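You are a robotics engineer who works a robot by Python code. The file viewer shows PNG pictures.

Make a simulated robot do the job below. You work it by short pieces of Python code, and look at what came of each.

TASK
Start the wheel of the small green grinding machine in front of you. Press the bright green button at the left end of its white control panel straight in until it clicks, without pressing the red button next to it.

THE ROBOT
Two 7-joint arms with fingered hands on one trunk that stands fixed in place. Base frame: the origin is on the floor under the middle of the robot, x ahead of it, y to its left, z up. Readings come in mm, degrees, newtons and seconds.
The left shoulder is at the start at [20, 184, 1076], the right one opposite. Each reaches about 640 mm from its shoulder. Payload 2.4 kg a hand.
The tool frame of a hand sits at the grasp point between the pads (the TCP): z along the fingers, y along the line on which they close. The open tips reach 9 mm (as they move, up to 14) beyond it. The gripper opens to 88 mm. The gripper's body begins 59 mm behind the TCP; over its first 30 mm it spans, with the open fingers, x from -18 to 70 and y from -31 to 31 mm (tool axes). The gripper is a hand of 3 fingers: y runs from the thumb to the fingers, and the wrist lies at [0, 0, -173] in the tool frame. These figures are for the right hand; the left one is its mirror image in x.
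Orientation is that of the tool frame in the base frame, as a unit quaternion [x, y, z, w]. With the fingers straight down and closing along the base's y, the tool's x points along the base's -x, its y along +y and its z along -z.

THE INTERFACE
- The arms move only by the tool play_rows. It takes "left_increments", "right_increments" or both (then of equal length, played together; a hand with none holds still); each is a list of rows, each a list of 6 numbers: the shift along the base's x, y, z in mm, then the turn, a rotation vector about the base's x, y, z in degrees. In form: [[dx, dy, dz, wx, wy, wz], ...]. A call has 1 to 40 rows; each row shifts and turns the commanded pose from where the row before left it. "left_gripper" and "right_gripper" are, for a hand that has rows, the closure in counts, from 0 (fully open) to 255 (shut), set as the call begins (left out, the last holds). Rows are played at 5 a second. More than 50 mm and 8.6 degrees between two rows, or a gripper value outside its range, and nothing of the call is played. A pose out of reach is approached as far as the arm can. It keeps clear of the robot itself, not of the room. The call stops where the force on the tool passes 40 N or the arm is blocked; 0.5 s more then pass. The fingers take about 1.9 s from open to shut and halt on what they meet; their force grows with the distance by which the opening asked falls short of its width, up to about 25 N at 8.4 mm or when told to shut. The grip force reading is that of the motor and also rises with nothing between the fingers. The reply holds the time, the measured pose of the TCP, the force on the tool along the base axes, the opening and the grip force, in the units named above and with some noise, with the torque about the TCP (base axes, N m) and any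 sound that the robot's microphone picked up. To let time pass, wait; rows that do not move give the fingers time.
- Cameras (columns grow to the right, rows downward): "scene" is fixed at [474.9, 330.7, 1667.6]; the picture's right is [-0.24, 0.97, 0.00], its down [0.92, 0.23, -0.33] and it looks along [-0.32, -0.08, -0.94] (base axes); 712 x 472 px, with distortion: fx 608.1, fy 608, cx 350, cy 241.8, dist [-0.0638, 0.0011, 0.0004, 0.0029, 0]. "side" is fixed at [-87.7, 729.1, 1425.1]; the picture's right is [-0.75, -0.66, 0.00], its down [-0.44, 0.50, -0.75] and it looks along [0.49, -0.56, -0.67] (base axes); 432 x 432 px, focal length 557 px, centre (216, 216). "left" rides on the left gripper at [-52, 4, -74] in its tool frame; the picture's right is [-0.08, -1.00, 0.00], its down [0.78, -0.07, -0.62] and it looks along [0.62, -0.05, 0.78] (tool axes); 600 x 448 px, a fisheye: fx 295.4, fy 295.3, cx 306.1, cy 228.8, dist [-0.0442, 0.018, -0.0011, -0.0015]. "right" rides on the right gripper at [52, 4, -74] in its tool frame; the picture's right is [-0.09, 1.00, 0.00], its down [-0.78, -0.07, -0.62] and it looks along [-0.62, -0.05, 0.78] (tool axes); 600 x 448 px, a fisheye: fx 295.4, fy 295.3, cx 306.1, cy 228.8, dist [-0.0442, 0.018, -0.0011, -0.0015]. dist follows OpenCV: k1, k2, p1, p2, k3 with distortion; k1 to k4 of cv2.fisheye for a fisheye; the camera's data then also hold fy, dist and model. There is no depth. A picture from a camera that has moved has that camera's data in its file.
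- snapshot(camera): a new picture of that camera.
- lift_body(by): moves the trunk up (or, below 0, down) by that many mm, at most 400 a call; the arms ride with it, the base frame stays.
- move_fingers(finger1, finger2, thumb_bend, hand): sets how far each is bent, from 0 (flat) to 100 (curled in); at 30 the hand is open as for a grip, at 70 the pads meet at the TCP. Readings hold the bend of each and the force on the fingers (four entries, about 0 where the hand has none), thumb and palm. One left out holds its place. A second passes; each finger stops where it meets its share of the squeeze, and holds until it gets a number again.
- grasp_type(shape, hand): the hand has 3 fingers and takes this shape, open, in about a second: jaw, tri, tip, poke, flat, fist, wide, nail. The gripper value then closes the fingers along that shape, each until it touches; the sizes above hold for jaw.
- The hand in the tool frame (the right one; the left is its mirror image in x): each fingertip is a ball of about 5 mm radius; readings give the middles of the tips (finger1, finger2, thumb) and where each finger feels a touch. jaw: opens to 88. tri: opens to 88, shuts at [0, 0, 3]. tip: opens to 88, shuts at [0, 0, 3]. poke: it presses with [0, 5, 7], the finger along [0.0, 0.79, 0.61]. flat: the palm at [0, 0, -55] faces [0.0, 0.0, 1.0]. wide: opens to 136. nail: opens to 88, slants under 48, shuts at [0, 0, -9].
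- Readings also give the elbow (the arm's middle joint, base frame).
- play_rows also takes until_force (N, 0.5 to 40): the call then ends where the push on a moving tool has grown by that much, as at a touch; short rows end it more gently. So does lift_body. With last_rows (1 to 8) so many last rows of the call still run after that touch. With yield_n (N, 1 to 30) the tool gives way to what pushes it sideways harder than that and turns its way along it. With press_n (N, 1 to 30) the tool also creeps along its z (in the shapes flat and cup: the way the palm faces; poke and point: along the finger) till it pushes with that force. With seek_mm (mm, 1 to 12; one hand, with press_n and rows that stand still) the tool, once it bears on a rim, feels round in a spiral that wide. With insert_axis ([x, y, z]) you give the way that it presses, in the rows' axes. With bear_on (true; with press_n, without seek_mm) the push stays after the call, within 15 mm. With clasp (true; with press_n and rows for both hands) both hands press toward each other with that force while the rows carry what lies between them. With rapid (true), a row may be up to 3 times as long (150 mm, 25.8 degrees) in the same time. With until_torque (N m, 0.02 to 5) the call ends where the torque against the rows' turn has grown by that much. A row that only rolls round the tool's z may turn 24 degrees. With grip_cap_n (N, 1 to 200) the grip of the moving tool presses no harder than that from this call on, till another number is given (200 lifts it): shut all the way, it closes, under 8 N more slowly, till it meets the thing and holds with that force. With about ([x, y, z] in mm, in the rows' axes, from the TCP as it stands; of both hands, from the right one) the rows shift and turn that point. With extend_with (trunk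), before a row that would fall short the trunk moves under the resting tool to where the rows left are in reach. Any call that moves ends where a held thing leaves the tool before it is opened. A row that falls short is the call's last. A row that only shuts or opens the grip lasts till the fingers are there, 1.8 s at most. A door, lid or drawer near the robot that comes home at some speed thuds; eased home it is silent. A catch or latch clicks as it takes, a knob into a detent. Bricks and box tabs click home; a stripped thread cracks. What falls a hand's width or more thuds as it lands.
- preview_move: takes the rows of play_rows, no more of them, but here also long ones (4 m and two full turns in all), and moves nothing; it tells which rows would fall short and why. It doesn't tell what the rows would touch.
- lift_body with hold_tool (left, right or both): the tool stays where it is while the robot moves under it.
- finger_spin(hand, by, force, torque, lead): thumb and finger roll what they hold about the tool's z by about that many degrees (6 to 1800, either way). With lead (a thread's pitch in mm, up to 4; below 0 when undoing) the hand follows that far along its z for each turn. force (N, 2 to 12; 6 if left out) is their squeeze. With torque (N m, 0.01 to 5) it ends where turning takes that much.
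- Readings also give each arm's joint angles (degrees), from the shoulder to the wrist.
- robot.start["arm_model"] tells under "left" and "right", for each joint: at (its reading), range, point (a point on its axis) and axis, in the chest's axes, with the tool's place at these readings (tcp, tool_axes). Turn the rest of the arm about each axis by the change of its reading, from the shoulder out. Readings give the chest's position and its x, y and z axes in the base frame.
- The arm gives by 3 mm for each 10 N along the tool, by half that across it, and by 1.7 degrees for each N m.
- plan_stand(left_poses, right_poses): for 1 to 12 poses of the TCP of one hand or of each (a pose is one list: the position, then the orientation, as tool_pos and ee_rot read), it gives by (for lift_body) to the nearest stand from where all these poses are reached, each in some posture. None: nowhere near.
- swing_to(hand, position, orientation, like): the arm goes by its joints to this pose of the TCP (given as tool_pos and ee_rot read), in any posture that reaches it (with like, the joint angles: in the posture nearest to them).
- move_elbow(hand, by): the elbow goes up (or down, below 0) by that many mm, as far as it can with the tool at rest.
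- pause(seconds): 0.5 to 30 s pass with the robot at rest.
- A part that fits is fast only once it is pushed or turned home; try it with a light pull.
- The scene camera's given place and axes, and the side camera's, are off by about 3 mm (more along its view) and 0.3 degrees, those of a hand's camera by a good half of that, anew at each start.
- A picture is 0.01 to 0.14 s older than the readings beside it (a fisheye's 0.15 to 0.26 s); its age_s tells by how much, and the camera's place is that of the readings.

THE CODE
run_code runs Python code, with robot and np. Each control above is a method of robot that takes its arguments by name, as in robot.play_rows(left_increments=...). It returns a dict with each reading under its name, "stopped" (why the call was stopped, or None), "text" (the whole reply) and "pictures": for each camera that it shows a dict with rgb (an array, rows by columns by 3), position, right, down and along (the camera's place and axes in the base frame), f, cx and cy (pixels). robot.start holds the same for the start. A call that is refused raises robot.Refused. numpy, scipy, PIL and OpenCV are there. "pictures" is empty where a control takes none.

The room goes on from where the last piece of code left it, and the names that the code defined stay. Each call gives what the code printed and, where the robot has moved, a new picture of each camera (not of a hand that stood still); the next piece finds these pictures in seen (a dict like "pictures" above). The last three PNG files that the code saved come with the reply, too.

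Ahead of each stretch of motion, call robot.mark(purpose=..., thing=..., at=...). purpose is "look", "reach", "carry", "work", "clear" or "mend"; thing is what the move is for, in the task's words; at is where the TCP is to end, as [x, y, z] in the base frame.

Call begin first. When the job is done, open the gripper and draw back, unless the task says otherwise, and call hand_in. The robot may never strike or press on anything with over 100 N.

Request:
begin()

```text
The code runs in /workdir/runs/start0.
clock: 0.0
left_tool_pos: [225.5, 234.4, 1004.5]
left_ee_rot: [0.0, 1.0, 0.0, 0.0]
left_contact_force: [-0.1, 0.5, -0.4]
left_ft_torque: [0.0, 0.0, -0.04]
left_gripper_width: 88.0
left_finger_force: 0.0
left_shape: jaw
left_bend: [30.0, 30.0, 30.0]
left_finger forces: [0.0, 0.1, 0.0, 0.0, 0.0, 0.1]
left_fingertips: [[-7.6, 49.3, 2.9], [7.9, 49.1, 2.7], [-0.3, -50.0, 3.4]]
left_joint angles: [169.3, -21.4, -28.0, 132.2, 30.7, -52.3, 44.0]
left_elbow: [87.5, 106.8, 1293.1]
right_tool_pos: [272.1, 42.2, 1073.3]
right_ee_rot: [0.0, 1.0, 0.0, 0.0]
right_contact_force: [0.6, 1.0, 0.0]
right_ft_torque: [0.0, -0.01, 0.01]
right_gripper_width: 88.1
right_finger_force: 0.1
right_shape: jaw
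right_bend: [30.0, 30.0, 30.0]
right_finger forces: [0.0, 0.1, 0.0, 0.0, 0.1, 0.0]
right_fingertips: [[8.5, 49.4, 4.2], [-7.4, 48.4, 4.8], [-0.1, -49.7, 2.7]]
right_joint angles: [150.5, -5.0, 56.0, 83.4, -22.2, -76.2, -31.4]
right_elbow: [149.0, -142.8, 1276.5]
trunk travel left (down, up): [-289.0, 541.0]
chest position: [0.3, 0.5, 1075.9]
chest axes: [[1.0, 0.0, -0.0002], [0.0, 1.0, 0.0], [0.0002, 0.0, 1.0]]
at 0 s; pictures: scene, right, left, side
```

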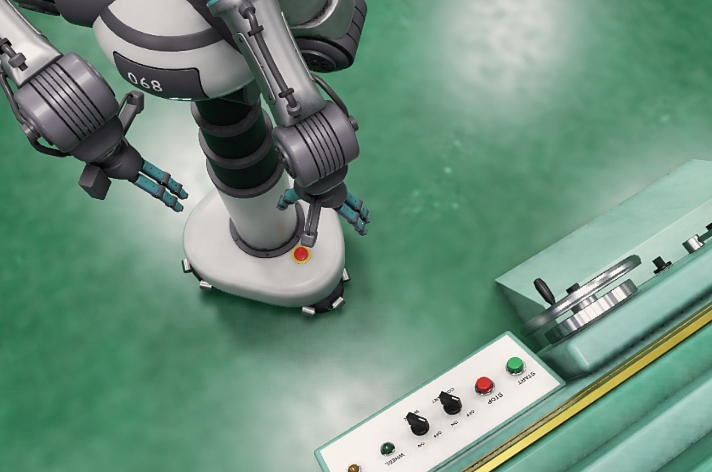

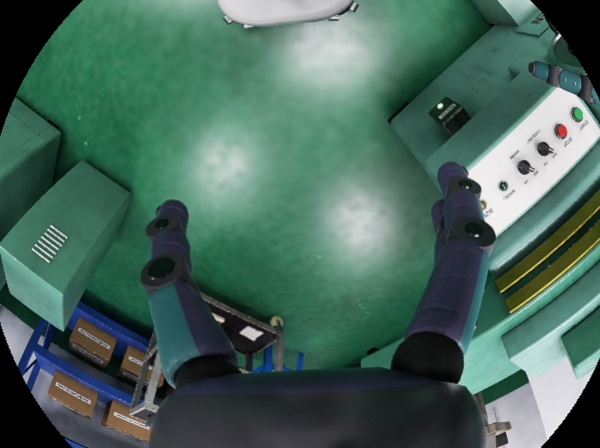

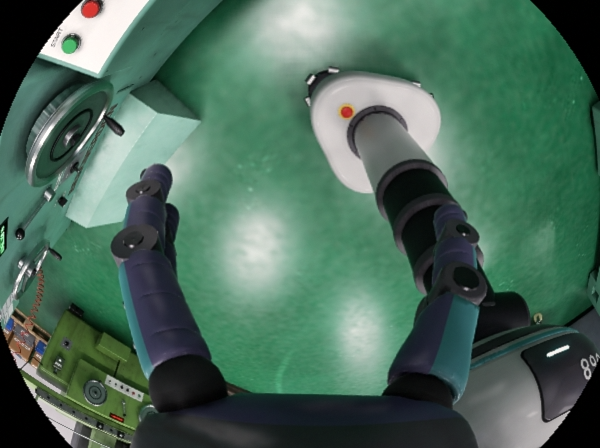

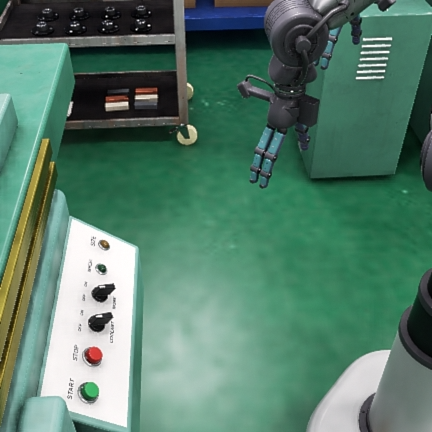

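```python
from PIL import Image
import cv2
P=robot.start['pictures']
for k,v in P.items():
    print(k,{a:(b if a!='rgb' else b.shape) for a,b in v.items()})
def crop(pic,box,s,name):
    im=Image.fromarray(pic['rgb']).crop(box)
    im=im.resize((im.width*s,im.height*s),Image.BICUBIC); im.save(name)
crop(P['scene'],(400,320,580,460),6,'a.png')
crop(P['side'],(30,200,160,432),5,'b.png')
crop(P['left'],(20,0,140,90),8,'c.png')
print(robot.start['arm_model'])
```

```text
scene {'position': array([ 474.9,  330.7, 1667.6]), 'right': array([-0.2422,  0.9702,  0.    ]), 'down': array([ 0.9162,  0.2287, -0.3289]), 'along': array([-0.3191, -0.0797, -0.9444]), 'f': 608.1, 'cx': 350.0, 'cy': 241.8, 'fy': 608.0, 'dist': array([-0.0638,  0.0011,  0.0004,  0.0029,  0.    ]), 'model': 'radial', 'age_s': 0.021, 'rgb': (472, 712, 3)}
right {'position': array([ 219.9,   46.7, 1146.8]), 'right': array([ 8.300e-02,  9.965e-01, -2.000e-04]), 'down': array([ 0.7813, -0.0651,  0.6207]), 'along': array([ 0.6186, -0.0516, -0.7841]), 'f': 295.4, 'cx': 306.1, 'cy': 228.8, 'fy': 295.3, 'dist': array([-0.0442,  0.018 , -0.0011, -0.0015]), 'model': 'fisheye', 'age_s': 0.217, 'rgb': (448, 600, 3)}
left {'position': array([ 277.3,  239.6, 1080.9]), 'right': array([ 8.340e-02, -9.965e-01,  7.000e-04]), 'down': array([-0.7803, -0.0648,  0.6221]), 'along': array([-0.6199, -0.0524, -0.7829]), 'f': 295.4, 'cx': 306.1, 'cy': 228.8, 'fy': 295.3, 'dist': array([-0.0442,  0.018 , -0.0011, -0.0015]), 'model': 'fisheye', 'age_s': 0.237, 'rgb': (448, 600, 3)}
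side {'position': array([ -87.7,  729.1, 1425.1]), 'right': array([-0.7548, -0.6559,  0.    ]), 'down': array([-0.4366,  0.5024, -0.7463]), 'along': array([ 0.4895, -0.5634, -0.6656]), 'f': 557.2, 'cx': 216.0, 'cy': 216.0, 'age_s': 0.022, 'rgb': (432, 432, 3)}
{'left': {'at': [169.31, -21.41, -28.01, 132.2, 30.67, -52.33, 44.04], 'range': [[-66.0, 170.0], [-23.0, 147.0], [-147.0, 147.0], [2.0, 144.0], [-164.0, 164.0], [-115.0, 115.0], [-172.0, 172.0]], 'point': [[19.8, 123.1, 0.2], [19.8, 184.3, 0.2], [32.2, 158.1, 65.9], [84.6, 108.4, 219.2], [142.7, 149.2, 193.9], [225.3, 234.7, 102.2], [225.3, 234.7, 47.2]], 'axis': [[0.0, -1.0, 0.0], [-0.9827, 0.0, 0.1853], [-0.1725, 0.3651, -0.9149], [-0.4017, 0.8219, 0.4037], [-0.5504, -0.5691, 0.6109], [0.7189, -0.6951, 0.0001], [-0.0002, -0.0001, 1.0]], 'slides': [False, False, False, False, False, False, False], 'tcp': [225.4, 234.7, -70.9], 'tool_axes': [[-1.0, 0.0, -0.0002], [0.0, 1.0, 0.0001], [0.0002, 0.0001, -1.0]]}, 'right': {'at': [150.5, -4.99, 55.97, 83.45, -22.15, -76.23, -31.36], 'range': [[-66.0, 170.0], [-23.0, 147.0], [-147.0, 147.0], [2.0, 144.0], [-164.0, 164.0], [-115.0, 115.0], [-172.0, 172.0]], 'point': [[19.8, -123.2, 0.2], [19.8, -184.4, 0.2], [55.0, -178.1, 62.5], [148.9, -141.9, 198.8], [196.0, -83.5, 205.6], [271.8, 41.2, 170.0], [271.8, 41.2, 115.0]], 'axis': [[0.0, -1.0, 0.0], [0.8705, 0.0, -0.4922], [0.4904, 0.087, 0.8672], [-0.7454, 0.5575, 0.3656], [0.5046, 0.8301, -0.237], [0.8546, -0.5193, 0.0008], [0.0012, 0.0004, -1.0]], 'slides': [False, False, False, False, False, False, False], 'tcp': [272.0, 41.2, -3.1], 'tool_axes': [[-1.0, -0.0013, -0.0012], [-0.0013, 1.0, 0.0004], [0.0012, 0.0004, -1.0]]}}
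at 0 s; pictures: a.png, b.png, c.png
```

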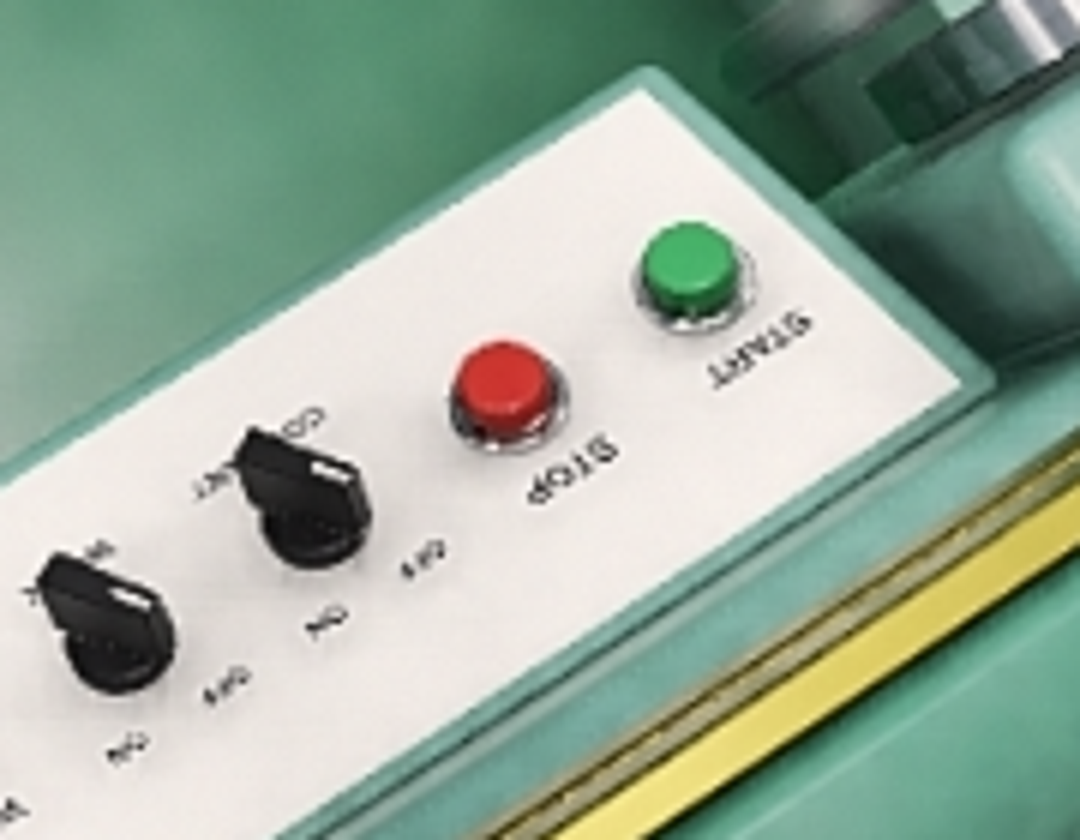

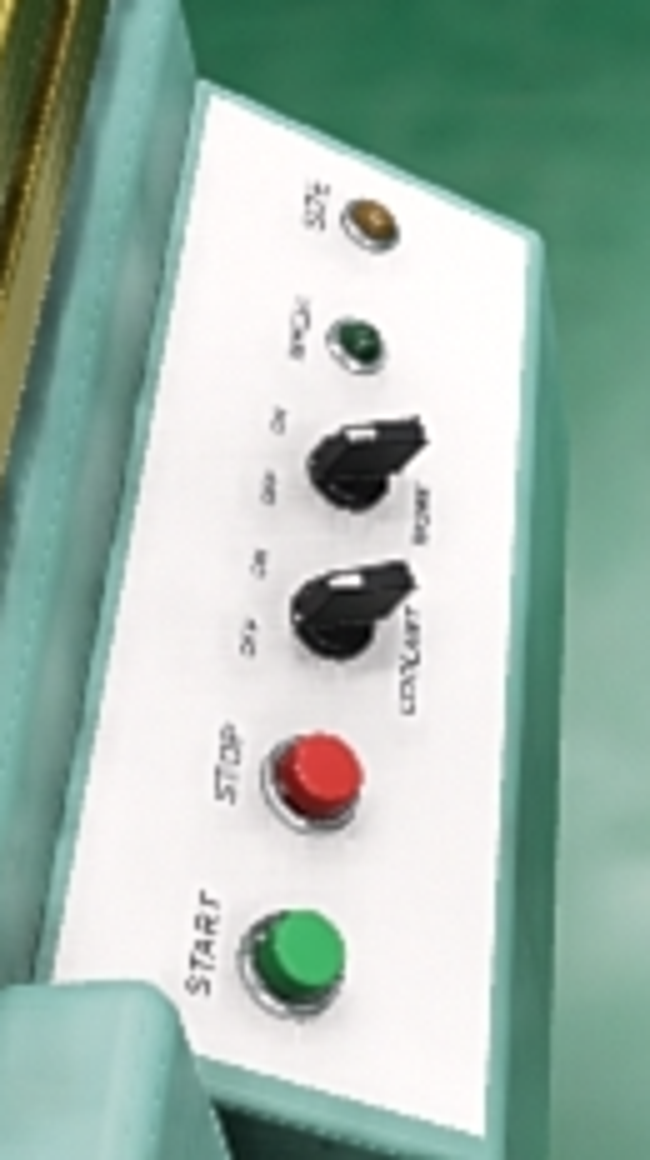

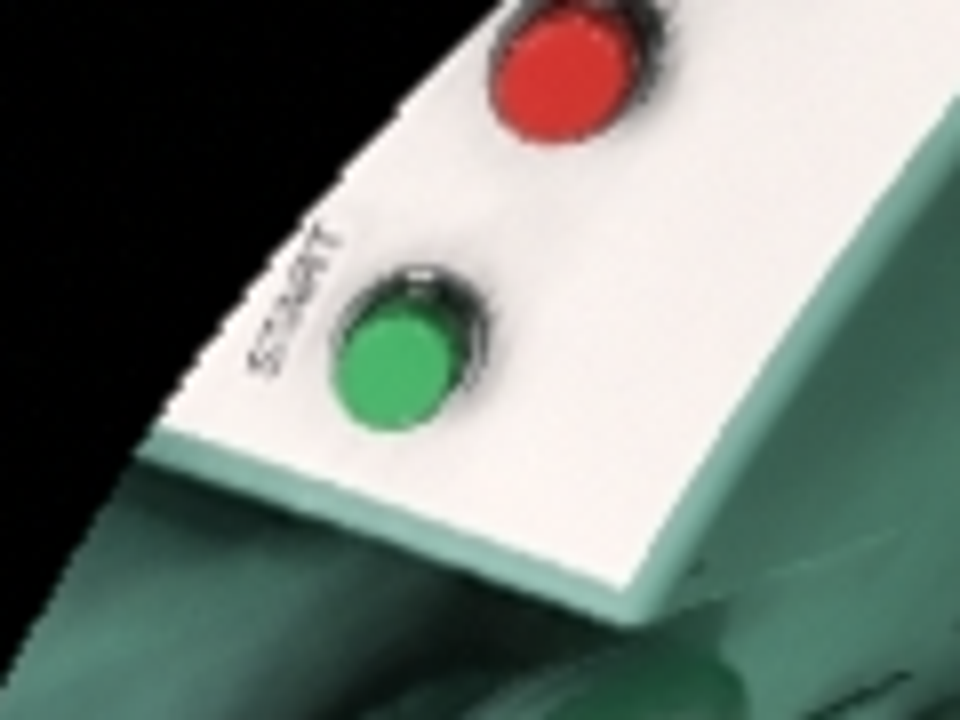

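```python
def ray(pic,u,v):
    K=np.array([[pic['f'],0,pic['cx']],[0,pic.get('fy',pic['f']),pic['cy']],[0,0,1.]])
    p=np.array([[[u,v]]],float)
    m=pic.get('model')
    if m=='fisheye': n=cv2.fisheye.undistortPoints(p,K,np.array(pic['dist'],float).reshape(4,1))[0,0]
    elif m=='radial': n=cv2.undistortPoints(p,K,np.array(pic['dist'],float))[0,0]
    else: n=np.array([(u-pic['cx'])/pic['f'],(v-pic['cy'])/pic['f']])
    d=n[0]*pic['right']+n[1]*pic['down']+pic['along']
    return np.array(pic['position'],float),d/np.linalg.norm(d)
def proj(pic,X):
    d=np.array(X,float)-pic['position']
    c=np.array([[[d@pic['right'],d@pic['down'],d@pic['along']]]])
    K=np.array([[pic['f'],0,pic['cx']],[0,pic.get('fy',pic['f']),pic['cy']],[0,0,1.]])
    m=pic.get('model')
    if m=='fisheye': return cv2.fisheye.projectPoints(c,np.zeros(3),np.zeros(3),K,np.array(pic['dist'],float).reshape(4,1))[0].ravel()
    return cv2.projectPoints(c,np.zeros(3),np.zeros(3),K,np.array(pic.get('dist',np.zeros(5)),float))[0].ravel()
def tri(obs):
    A=np.zeros((3,3));b=np.zeros(3);R=[]
    for pic,(u,v) in obs:
        o,d=ray(pic,u,v);M=np.eye(3)-np.outer(d,d);A+=M;b+=M@o;R.append((o,d))
    X=np.linalg.solve(A,b)
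    return X,[round(float(np.linalg.norm(np.cross(X-o,d))),1) for o,d in R]
sc=lambda u,v:(P['scene'],(400+u/6-.5,320+v/6-.5))
sd=lambda u,v:(P['side'],(30+u/5-.5,200+v/5-.5))
lf=lambda u,v:(P['left'],(20+u/8-.5,0+v/8-.5))
G=tri([sc(689,265),sd(305,947),lf(393,372)]);print('green',G)
Rr=tri([sc(503,383),sd(322,771),lf(561,77)]);print('red',Rr)
print(tri([sc(689,265),sd(305,947)]),tri([sc(689,265),lf(393,372)]),tri([sd(305,947),lf(393,372)]))
C1=tri([sc(641,87),sd(483,1138),lf(625,592)]);print('corner front left',C1)
C2=tri([sc(962,382),lf(158,424)]);print('corner rear left',C2)
crop(P['scene'],(300,380,460,472),6,'a.png')
crop(P['right'],(450,70,600,260),6,'b.png')
```

```text
green (array([296.49027799, 537.52471921, 768.14983141]), [2.3, 1.3, 1.5])
red (array([336.18785765, 498.51032784, 767.02489857]), [2.7, 1.7, 1.5])
(array([296.87989304, 536.9453701 , 765.27369054]), [1.4, 1.4]) (array([296.99462159, 534.27014231, 773.20230487]), [0.8, 0.8]) (array([296.28542329, 539.04223482, 768.3848907 ]), [0.4, 0.4])
corner front left (array([244.310067  , 528.84338512, 719.41861139]), [2.4, 1.3, 1.3])
corner rear left (array([305.94673665, 606.80319353, 764.35261899]), [2.4, 2.4])
at 0 s; pictures: a.png, b.png
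```

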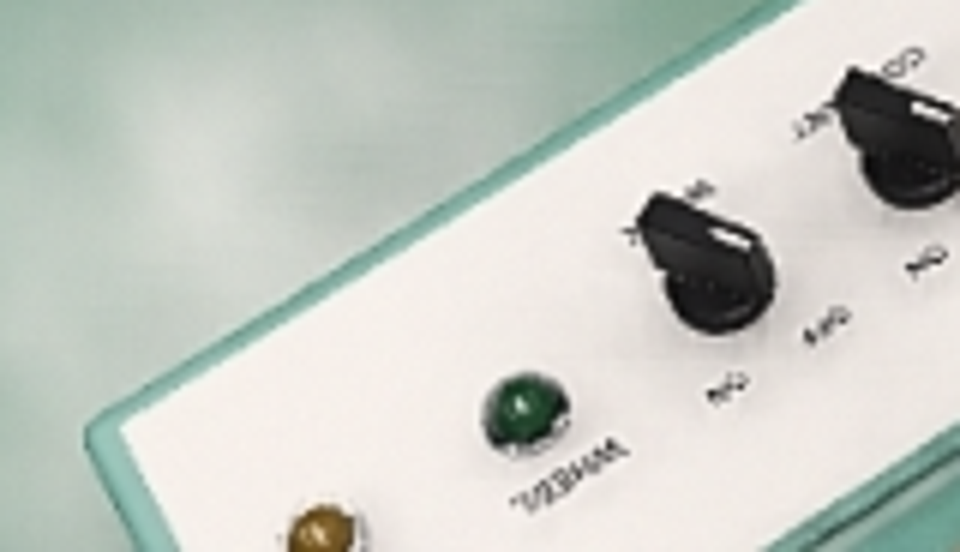

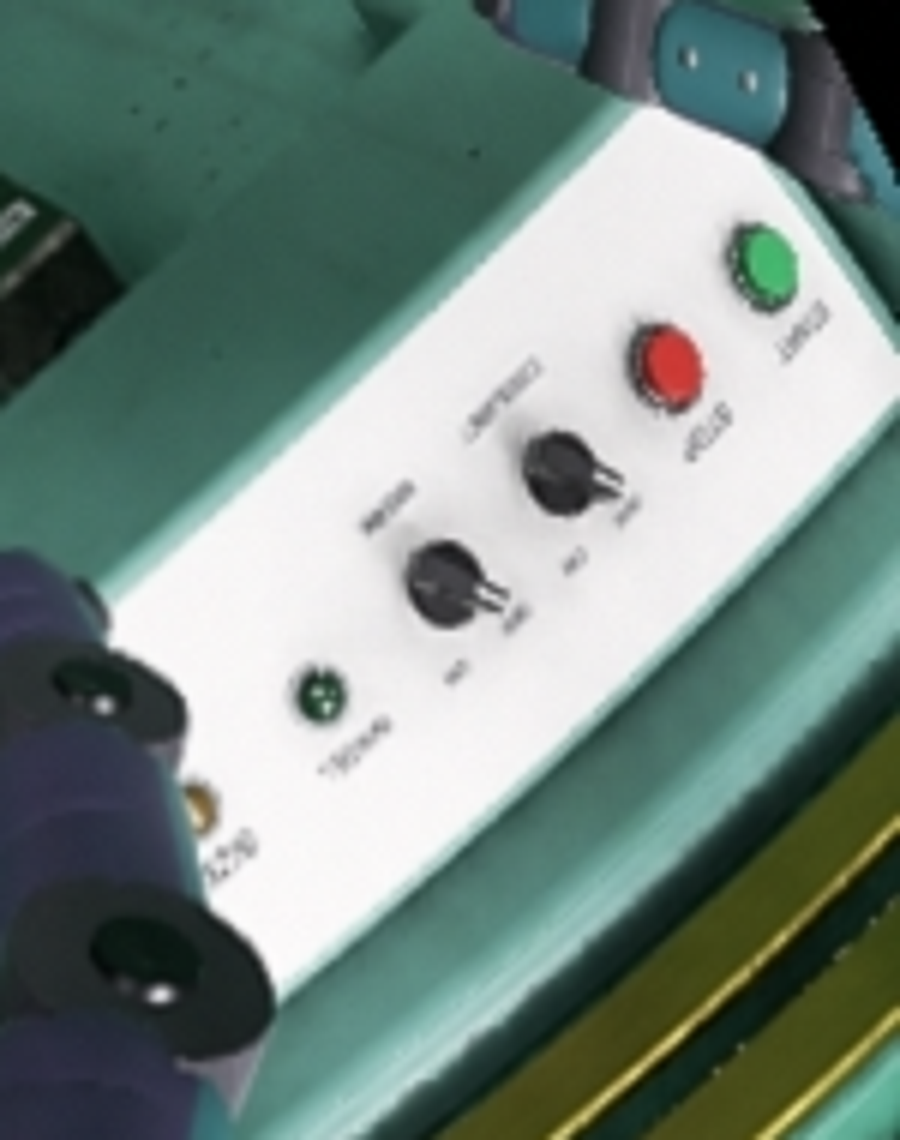

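```python
sc2=lambda u,v:(P['scene'],(300+u/6-.5,380+v/6-.5))
rt=lambda u,v:(P['right'],(450+u/6-.5,70+v/6-.5))
pts={}
pts['green']=tri([sc(689,265),sd(305,947),lf(393,372),rt(770,263)])
pts['red']=tri([sc(503,383),sd(322,771),lf(561,77),rt(671,365)])
pts['C1']=C1
pts['C2']=C2
pts['C3']=tri([sc2(121,429),sd(528,238)])
pts['START']=tri([sc(760,350),sd(203,942),lf(295,298),rt(805,333)])
pts['STOP']=tri([sc(573,471),sd(230,765),rt(709,435)])
pts['WHEEL']=tri([sc2(569,476),sd(300,330),rt(357,746)])
pts['OFF1']=tri([sc(423,559),sd(249,637),rt(627,512)])
pts['ON1']=tri([sc(326,622),sd(260,563),rt(574,560)])
pts['OFF2']=tri([sc(226,686),sd(269,489),rt(515,620)])
pts['ON2']=tri([sc(127,748),sd(279,420),rt(455,672)])
pts['lamp']=tri([sc2(525,408),sd(360,343),rt(322,696)])
for k,v in pts.items():print(k,v[0].round(1),v[1])
Q=np.array([pts[k][0] for k in ['C1','C2','C3','START','STOP','WHEEL','OFF1','ON1','OFF2','ON2']])
c=Q.mean(0);u,s,vt=np.linalg.svd(Q-c);n=vt[2]*np.sign(vt[2][2]);print(n,(Q-c)@n,np.degrees(np.arccos(n[2])),np.degrees(np.arctan2(n[1],n[0])))
print((pts['green'][0]-c)@n,(pts['red'][0]-c)@n)
e=pts['C3'][0]-pts['C1'][0];print(e/np.linalg.norm(e),np.linalg.norm(e))
for k in P: Image.fromarray(P[k]['rgb']).resize((P[k]['rgb'].shape[1]*2,P[k]['rgb'].shape[0]*2),Image.BICUBIC).save(k+'.png') if k!='right' else None
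```

```text
green [296.5 537.4 765.9] [1.7, 1.2, 3.1, 2.5]
red [336.4 498.3 764.7] [2.3, 1.5, 3.1, 2.5]
C1 [244.3 528.8 719.4] [2.4, 1.3, 1.3]
C2 [305.9 606.8 764.4] [2.4, 2.4]
C3 [485.7 287.7 718.3] [1.8, 1.8]
START [314.5 555.8 772.4] [1.6, 1.0, 2.2, 1.5]
STOP [353.7 516.1 770.7] [1.3, 1.1, 0.6]
WHEEL [469.9 394.8 767. ] [2.2, 2.4, 0.4]
OFF1 [383.1 484.8 770.8] [1.8, 1.9, 0.8]
ON1 [402.1 465.5 770.3] [1.4, 2.0, 0.8]
OFF2 [422.7 445.5 770.4] [1.9, 2.0, 0.4]
ON2 [441.9 425.7 770.1] [1.8, 2.3, 0.6]
lamp [457.4 381.7 758.7] [2.1, 2.5, 0.6]
[-0.41656963 -0.38405264  0.82399837] [  2.43591845 -16.15516761  -6.46347375   6.53322982   3.97615278
  -0.90122691   3.89556331   2.97978381   2.21689104   1.48232905] 34.512927693679245 -137.3257692239713
15.70225999110488 13.106852401317115
[ 0.70749288 -0.70671242 -0.0033742 ] 341.16091932585863
at 0 s; pictures: scene.png, left.png, side.png
```

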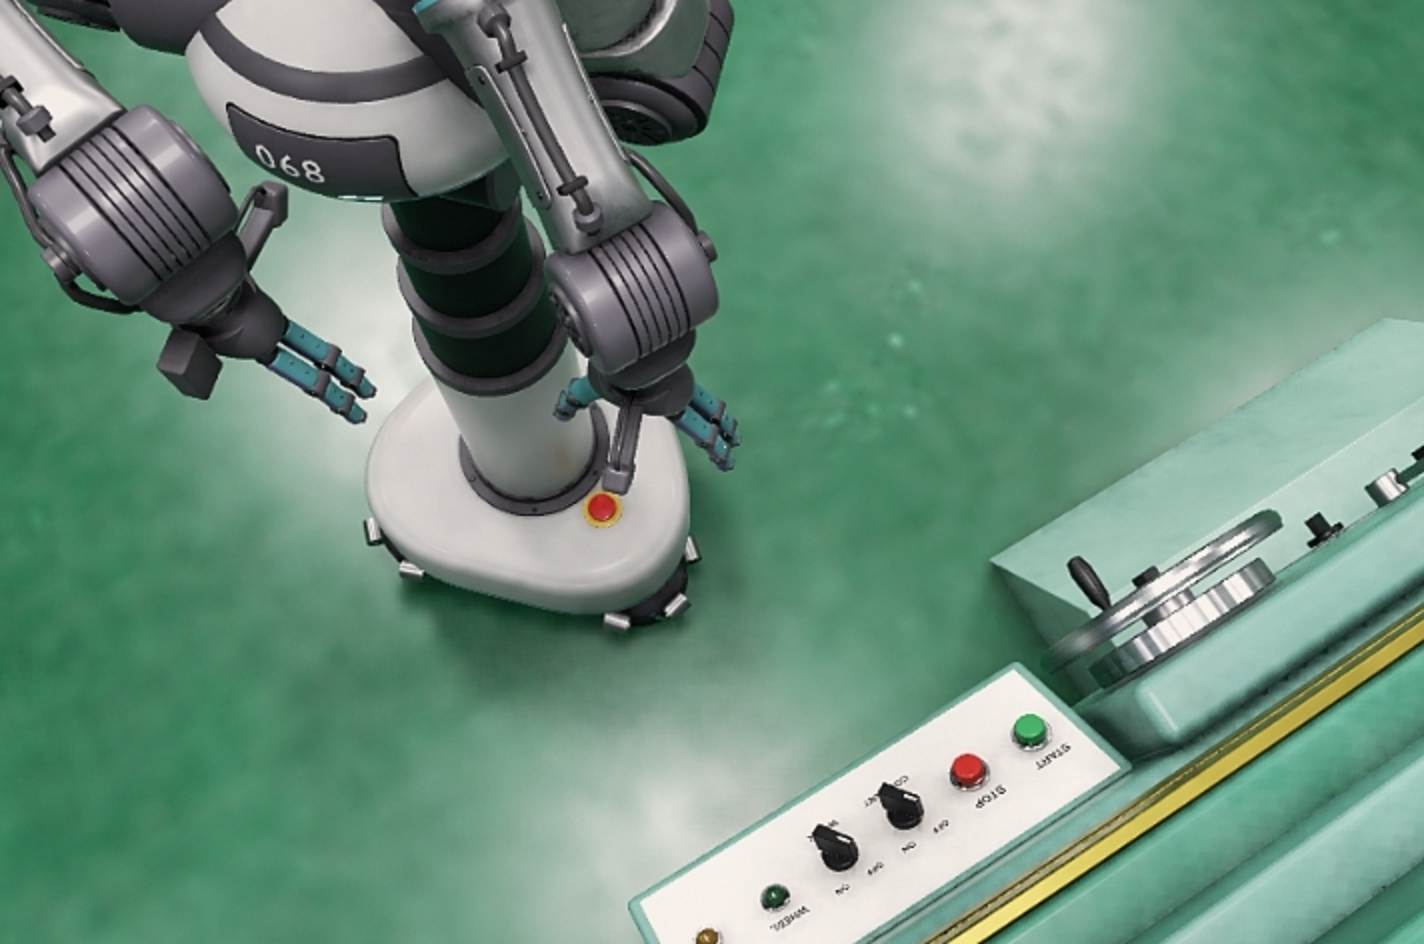

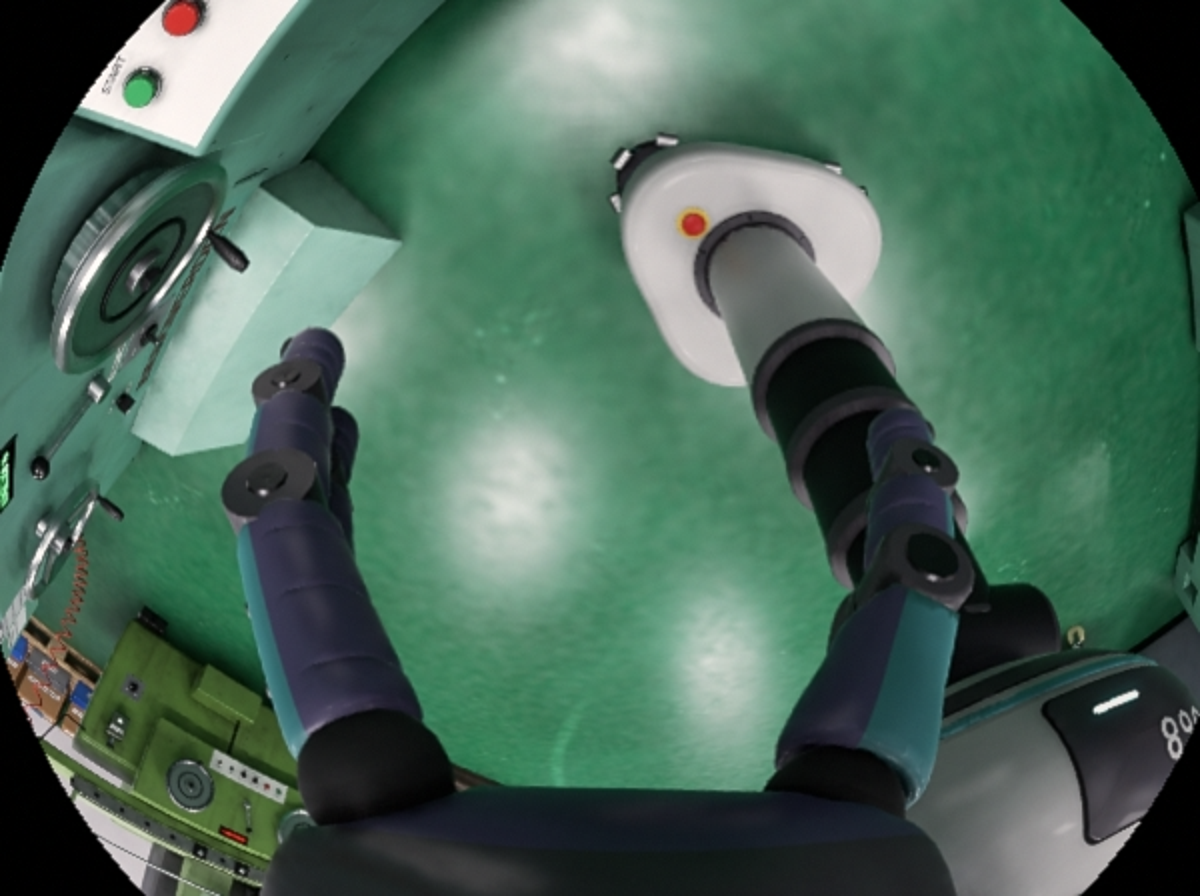

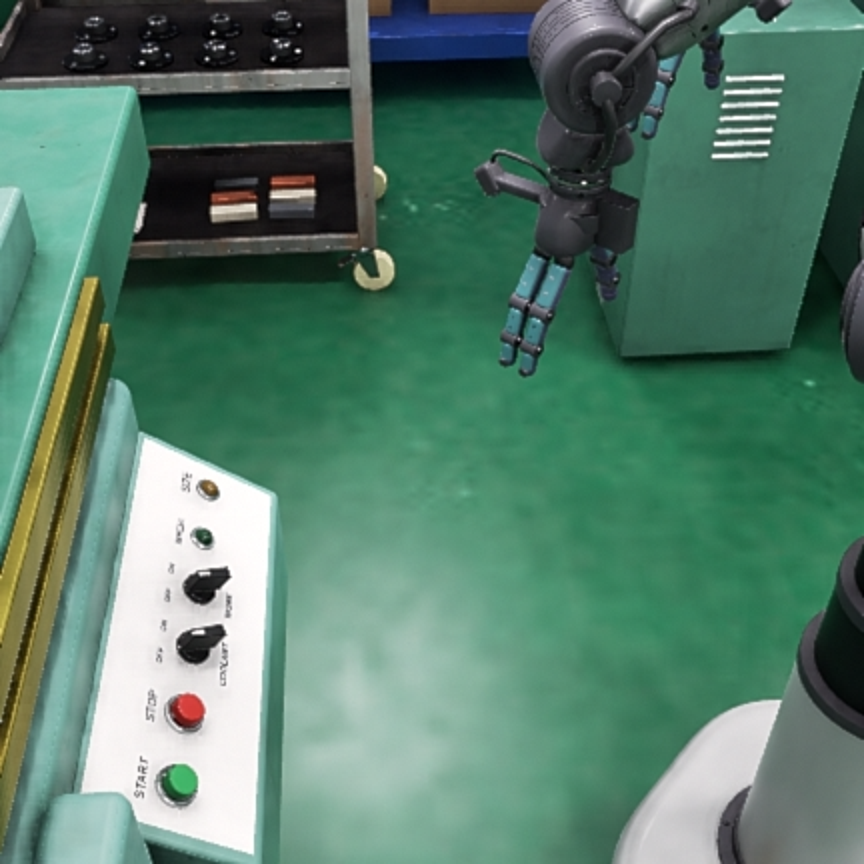

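```python
from scipy.optimize import least_squares
from scipy.spatial.transform import Rotation as Rot
obs={
'green':[sc(689,265),sd(305,947),lf(393,372),rt(770,263)],
'red':[sc(503,383),sd(322,771),lf(561,77),rt(671,365)],
'C1':[sc(641,87),sd(483,1138),lf(625,592)],
'C3':[sc2(121,429),sd(528,238)],
'START':[sc(760,350),sd(203,942),lf(295,298),rt(805,333)],
'STOP':[sc(573,471),sd(230,765),rt(709,435)],
'WHEEL':[sc2(569,476),sd(300,330),rt(357,746)],
'OFF1':[sc(423,559),sd(249,637),rt(627,512)],
'ON1':[sc(326,622),sd(260,563),rt(574,560)],
'OFF2':[sc(226,686),sd(269,489),rt(515,620)],
'ON2':[sc(127,748),sd(279,420),rt(455,672)],
}
def bundle(obs,plane_keys,sig):
    cams=[]
    for o in obs.values():
        for p,_ in o:
            if not any(p is c for c in cams): cams.append(p)
    keys=list(obs)
    X0=np.array([tri(obs[k])[0] for k in keys])
    def adj(p,x):
        q=dict(p);R=Rot.from_rotvec(np.radians(x[3:]))
        q['position']=p['position']+x[:3]
        for a in('right','down','along'):q[a]=R.apply(p[a])
        return q
    def un(x):
        X=x[:3*len(keys)].reshape(-1,3);cx=x[3*len(keys):-3].reshape(-1,6);t,az,d=x[-3:]
        n=np.array([np.sin(t)*np.cos(az),np.sin(t)*np.sin(az),np.cos(t)])
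        return X,cx,n,d
    def f(x):
        X,cx,n,d=un(x);cs=[adj(p,c) for p,c in zip(cams,cx)];r=[]
        for k,Xi in zip(keys,X):
            for p,uv in obs[k]:
                i=[j for j,c in enumerate(cams) if c is p][0]
                r+=list((proj(cs[i],Xi)-uv)/0.4)
            if k in plane_keys:r.append((Xi@n-d)/0.3)
        for p,c in zip(cams,cx):
            s=0.55 if p.get('model')=='fisheye' else 1
            r+=list(c[:3]/(2.0*s))+list(c[3:]/(0.2*s))
        return np.array(r)
    n0=np.array([-.45,-.45,.77])
    x0=np.r_[X0.ravel(),np.zeros(6*len(cams)),np.radians(40),np.radians(-135),X0[2]@n0]
    s=least_squares(f,x0)
    X,cx,n,d=un(s.x)
    cov=np.linalg.inv(s.jac.T@s.jac)
    return dict(zip(keys,X)),cx,n,d,s,cov
X,cx,n,d,s,cov=bundle(obs,[k for k in obs if k not in('green','red')],None)
for k in X:print(k,X[k].round(1),round(X[k]@n-d,1))
print(cx.round(2),n,np.degrees(s.x[-3:-1]),s.cost,np.sqrt(np.diag(cov))[:3])
# surroundings
print('handwheel handle tip',tri([(P['scene'],(1078/2,566/2)),(P['left'],(243/2,263/2))]))
```

```text
green [296.6 537.7 766.6] 11.1
red [336.5 498.6 765.3] 9.7
C1 [244.5 529.  718. ] -0.0
C3 [485.8 288.5 718.7] 0.0
START [314.7 555.9 772.8] -0.1
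STOP [353.5 516.8 772.7] -0.0
WHEEL [469.5 395.5 769.6] -0.2
OFF1 [383.2 485.8 772.2] 0.1
ON1 [402.2 466.4 771.9] 0.1
OFF2 [422.6 446.3 772.1] 0.0
ON2 [441.9 426.6 771.8] 0.0
[[ 0.45  0.73 -0.08  0.1  -0.04  0.07]
 [-0.13 -0.01  0.34  0.01 -0.01 -0.13]
 [-0.22 -0.93 -0.96 -0.09  0.01  0.  ]
 [ 0.13  0.71  0.88  0.11 -0.02  0.01]] [-0.44161242 -0.44105397  0.78131291] [  38.61905804 -135.03625007] 13.148787047044511 [1.05196999 1.78260568 2.04197425]
handwheel handle tip (array([101.63911538, 598.53709898, 582.00052609]), [0.1, 0.1])
at 0 s; pictures: none, as the robot has not moved
```

```python
G=X['green'].copy(); N=n.copy()
robot.mark(purpose="reach",thing="bright green button",at=[float(v) for v in (G+N*50).round(0)])
r=robot.grasp_type(shape="poke",hand="left")
print(r['text'])
```

```text
clock: 1.6
left_tool_pos: [225.5, 234.4, 1004.5]
left_ee_rot: [0.0, 1.0, 0.0, 0.0]
left_contact_force: [0.8, -0.7, 0.0]
left_ft_torque: [0.01, -0.02, 0.01]
left_gripper_width: 0.3
left_finger_force: 0.0
left_shape: poke
left_bend: [80.0, 80.0, 97.0]
left_finger forces: [0.0, 0.0, 0.1, 0.0, 0.1, 0.0]
left_fingertips: [[-8.0, 5.9, -19.9], [7.8, 6.1, -20.0], [0.4, 3.0, 1.6]]
left_joint angles: [169.3, -21.4, -28.0, 132.2, 30.7, -52.3, 44.0]
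left_elbow: [87.5, 106.8, 1293.1]
right_tool_pos: [272.1, 42.2, 1073.3]
right_ee_rot: [0.0, 1.0, 0.0, 0.0]
right_contact_force: [0.4, 0.3, 0.0]
right_ft_torque: [0.01, -0.01, 0.0]
right_gripper_width: 88.1
right_finger_force: 0.1
right_shape: jaw
right_bend: [30.0, 30.0, 30.0]
right_finger forces: [0.1, 0.1, 0.1, 0.1, 0.0, 0.0]
right_fingertips: [[8.5, 49.4, 4.2], [-7.4, 48.4, 4.8], [-0.1, -49.7, 2.7]]
right_joint angles: [150.5, -5.0, 56.0, 83.4, -22.2, -76.2, -31.4]
right_elbow: [149.0, -142.8, 1276.5]
trunk travel left (down, up): [-289.0, 541.0]
chest position: [0.3, 0.5, 1075.9]
chest axes: [[1.0, 0.0, -0.0002], [0.0, 1.0, 0.0], [0.0002, 0.0, 1.0]]
at 2 s; pictures: scene, left, side
```

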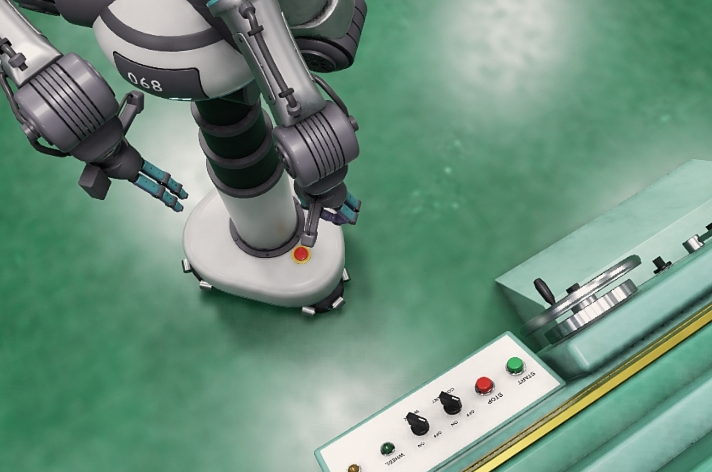

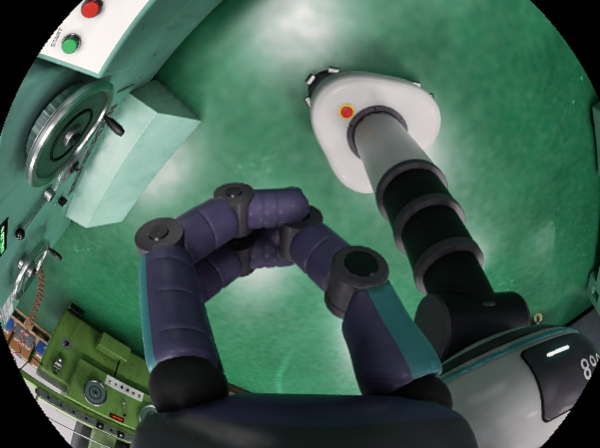

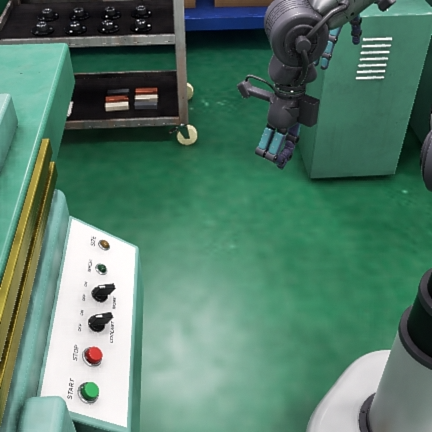

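```python
S1={k:v for k,v in seen.items()}
def tool2base(r,p,h='left'):
    return np.array(r[h+'_tool_pos'])+Rot.from_quat(r[h+'_ee_rot']).apply(p)
def cropmark(pic,box,s,name,pts=()):
    im=np.array(Image.fromarray(pic['rgb']).crop(box).resize(((box[2]-box[0])*s,(box[3]-box[1])*s),Image.BICUBIC))
    for p in pts:
        u,v=proj(pic,p);cv2.drawMarker(im,(int((u+.5-box[0])*s),int((v+.5-box[1])*s)),(255,255,0),cv2.MARKER_CROSS,12,1)
    Image.fromarray(im).save(name)
tips=[tool2base(r,p) for p in r['left_fingertips']]+[tool2base(r,[0,5,7])]
cropmark(S1['side'],(230,70,330,180),9,'a.png',tips)
cropmark(S1['scene'],(270,150,380,260),9,'b.png',tips)
cropmark(S1['left'],(120,160,450,420),3,'c.png',tips)
```

```text
at 2 s; pictures: a.png, b.png, c.png
```

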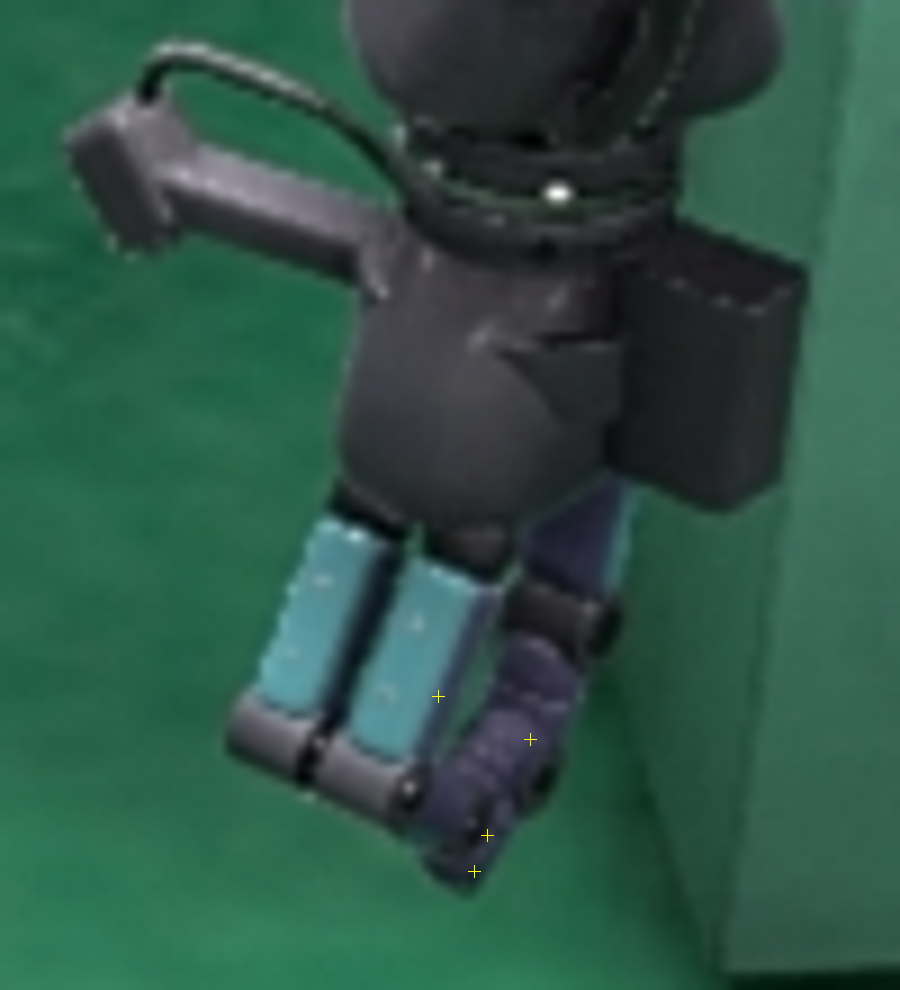

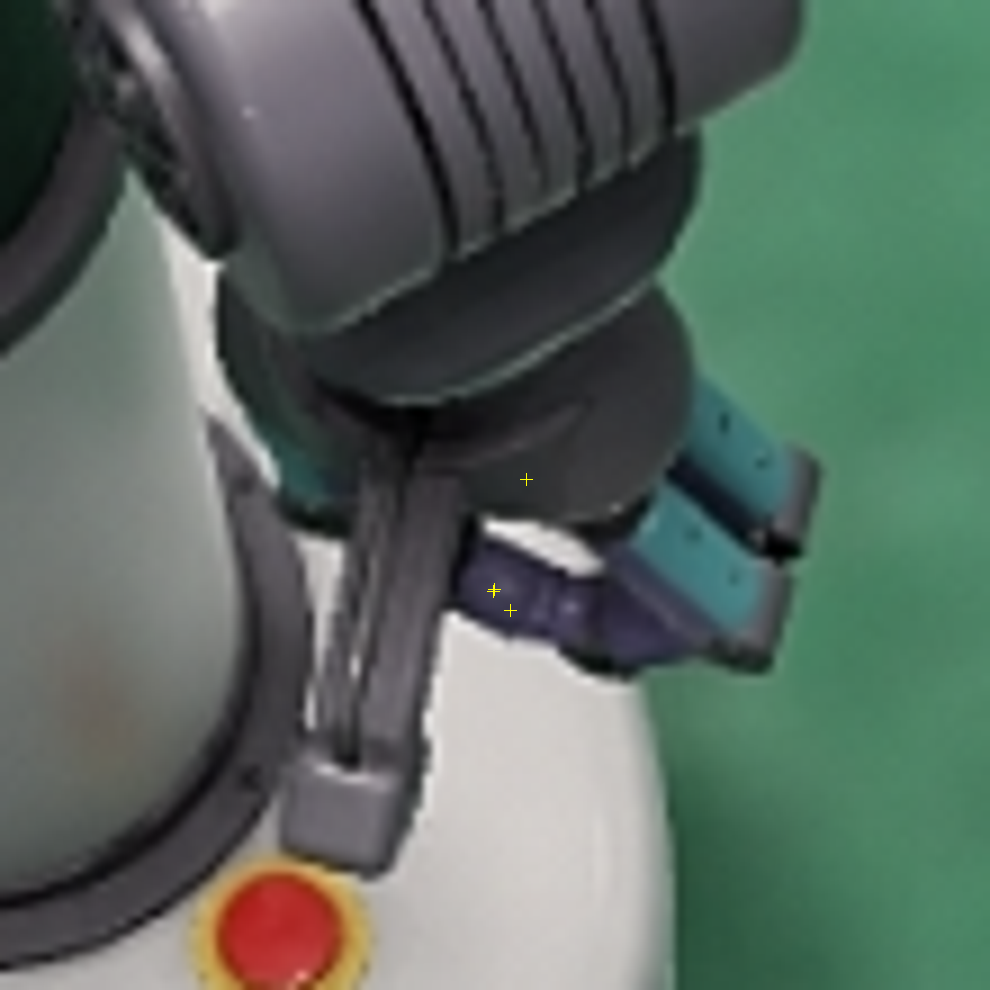

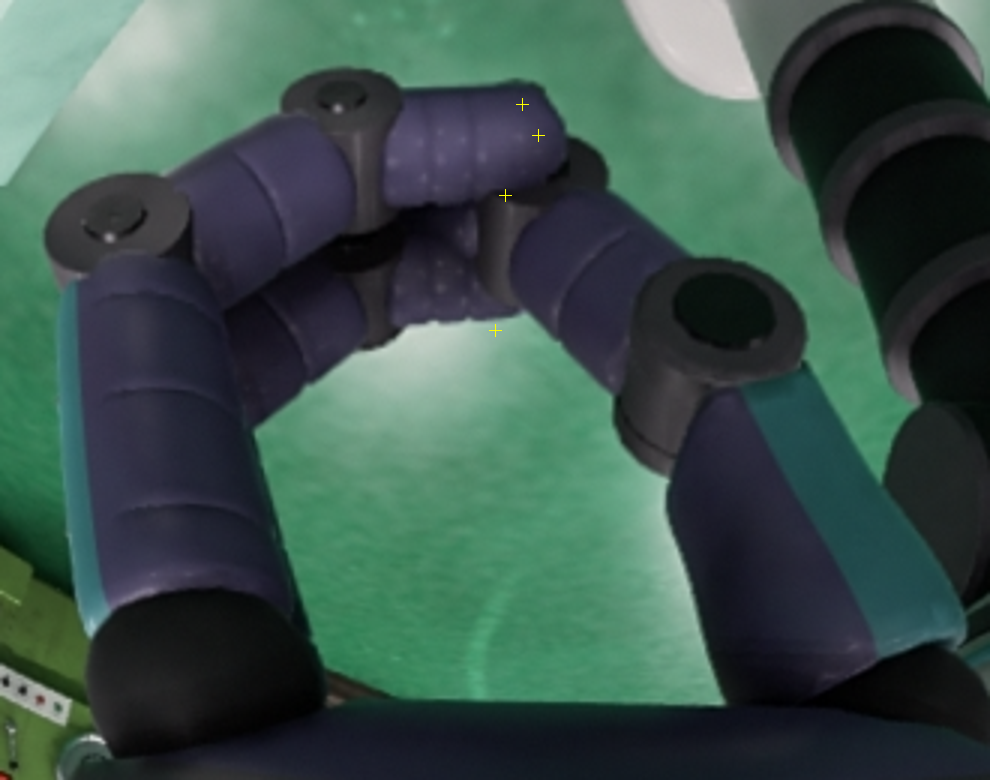

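```python
e=np.array([N[1],-N[0],0.]);e/=np.linalg.norm(e);e*=np.sign(e[0])   # along the panel, toward the red button
up=np.cross(N,e); up*=np.sign(up[2])
h=np.array([-N[0],-N[1],0.]);h/=np.linalg.norm(h)
print(e,up,h)
def loc(Xp): d=np.array(Xp)-G; return np.round([d@e,d@h,d[2]],1)
def line(o1,o2):
    (a,da),(b,db)=ray(o1[0],*o1[1]),ray(o2[0],*o2[1])
    t=np.linalg.solve(np.array([[da@h,-db@h],[da[2],-db[2]]]),[(b-a)@h,(b-a)[2]])
    return loc(a+t[0]*da)[1:]
print('block corner',loc(tri([sc(1030,150),sd(135,1005)])[0]),tri([sc(1030,150),sd(135,1005)])[1])
print('yellow rail front',line((P['scene'],(600,372)),(P['side'],(40,240))),line((P['scene'],(600,380)),(P['side'],(25,240))))
print('panel rear edge',line(sc(962,382),sd(210,93)))
def ori(tilt,yaw=0):
    # press direction in the tool frame = [0,sin tilt,cos tilt]
    z=-N; y=Rot.from_rotvec(np.radians(yaw)*N).apply(up); x=np.cross(y,z)
    R=Rot.from_matrix(np.c_[x,y,z])
    return R*Rot.from_rotvec([np.radians(tilt),0,0])
tipc=np.array([0.2,3.0,1.8])
def tcp_for(R,stand): return G+N*(stand+5)-R.apply(tipc)
R0=Rot.from_quat(r['left_ee_rot']);p0=np.array(r['left_tool_pos'])
for tilt,yaw in[(15,0),(15,25),(0,45)]:
    R=ori(tilt,yaw);print('---',tilt,yaw,R.inv().apply(-N).round(2),R.as_matrix().round(2).T.tolist())
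    p1=tcp_for(R,45);rv=(R*R0.inv()).as_rotvec(degrees=True)
    rows=[list(np.r_[(p1-p0)/12,rv/12])]*12+[list(np.r_[-N*28,0,0,0])]*2
    print(p1.round(1),rv.round(1))
    print(robot.preview_move(left_increments=rows)['text'])
```

```text
[ 0.70665927 -0.70755401 -0.        ] [0.55282109 0.55212201 0.62413952] [0.70755401 0.70665927 0.        ]
block corner [-58.8  19.2  75.7] [3.1, 3.1]
yellow rail front [ 59.6 142.3] [ 62.8 182.1]
panel rear edge [52.1 49.2]
--- 15 0 [0.   0.26 0.97] [[-0.71, 0.71, -0.0], [0.65, 0.65, 0.4], [0.28, 0.28, -0.92]]
[272.2 513.1 806.1] [ 22.4  -9.3 -44.4]
every row is in reach
left fingertips at the last pose, as now bent (base frame): [[301.0, 530.0, 784.0], [290.0, 542.0, 784.0], [300.0, 540.0, 763.0]]
--- 15 25 [0.   0.26 0.97] [[-0.87, 0.41, -0.26], [0.31, 0.89, 0.34], [0.37, 0.22, -0.9]]
[273.1 512.5 806.3] [ 17.1 -19.4 -21.8]
every row is in reach
left fingertips at the last pose, as now bent (base frame): [[300.0, 535.0, 785.0], [286.0, 542.0, 781.0], [300.0, 541.0, 762.0]]
--- 0 45 [-0. -0.  1.] [[-0.89, 0.11, -0.44], [-0.11, 0.89, 0.44], [0.44, 0.44, -0.78]]
[274.3 512.2 805.8] [ 27.3 -27.3  -0. ]
every row is in reach
left fingertips at the last pose, as now bent (base frame): [[297.0, 532.0, 784.0], [283.0, 534.0, 777.0], [300.0, 540.0, 762.0]]
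at 2 s; pictures: scene, side
```

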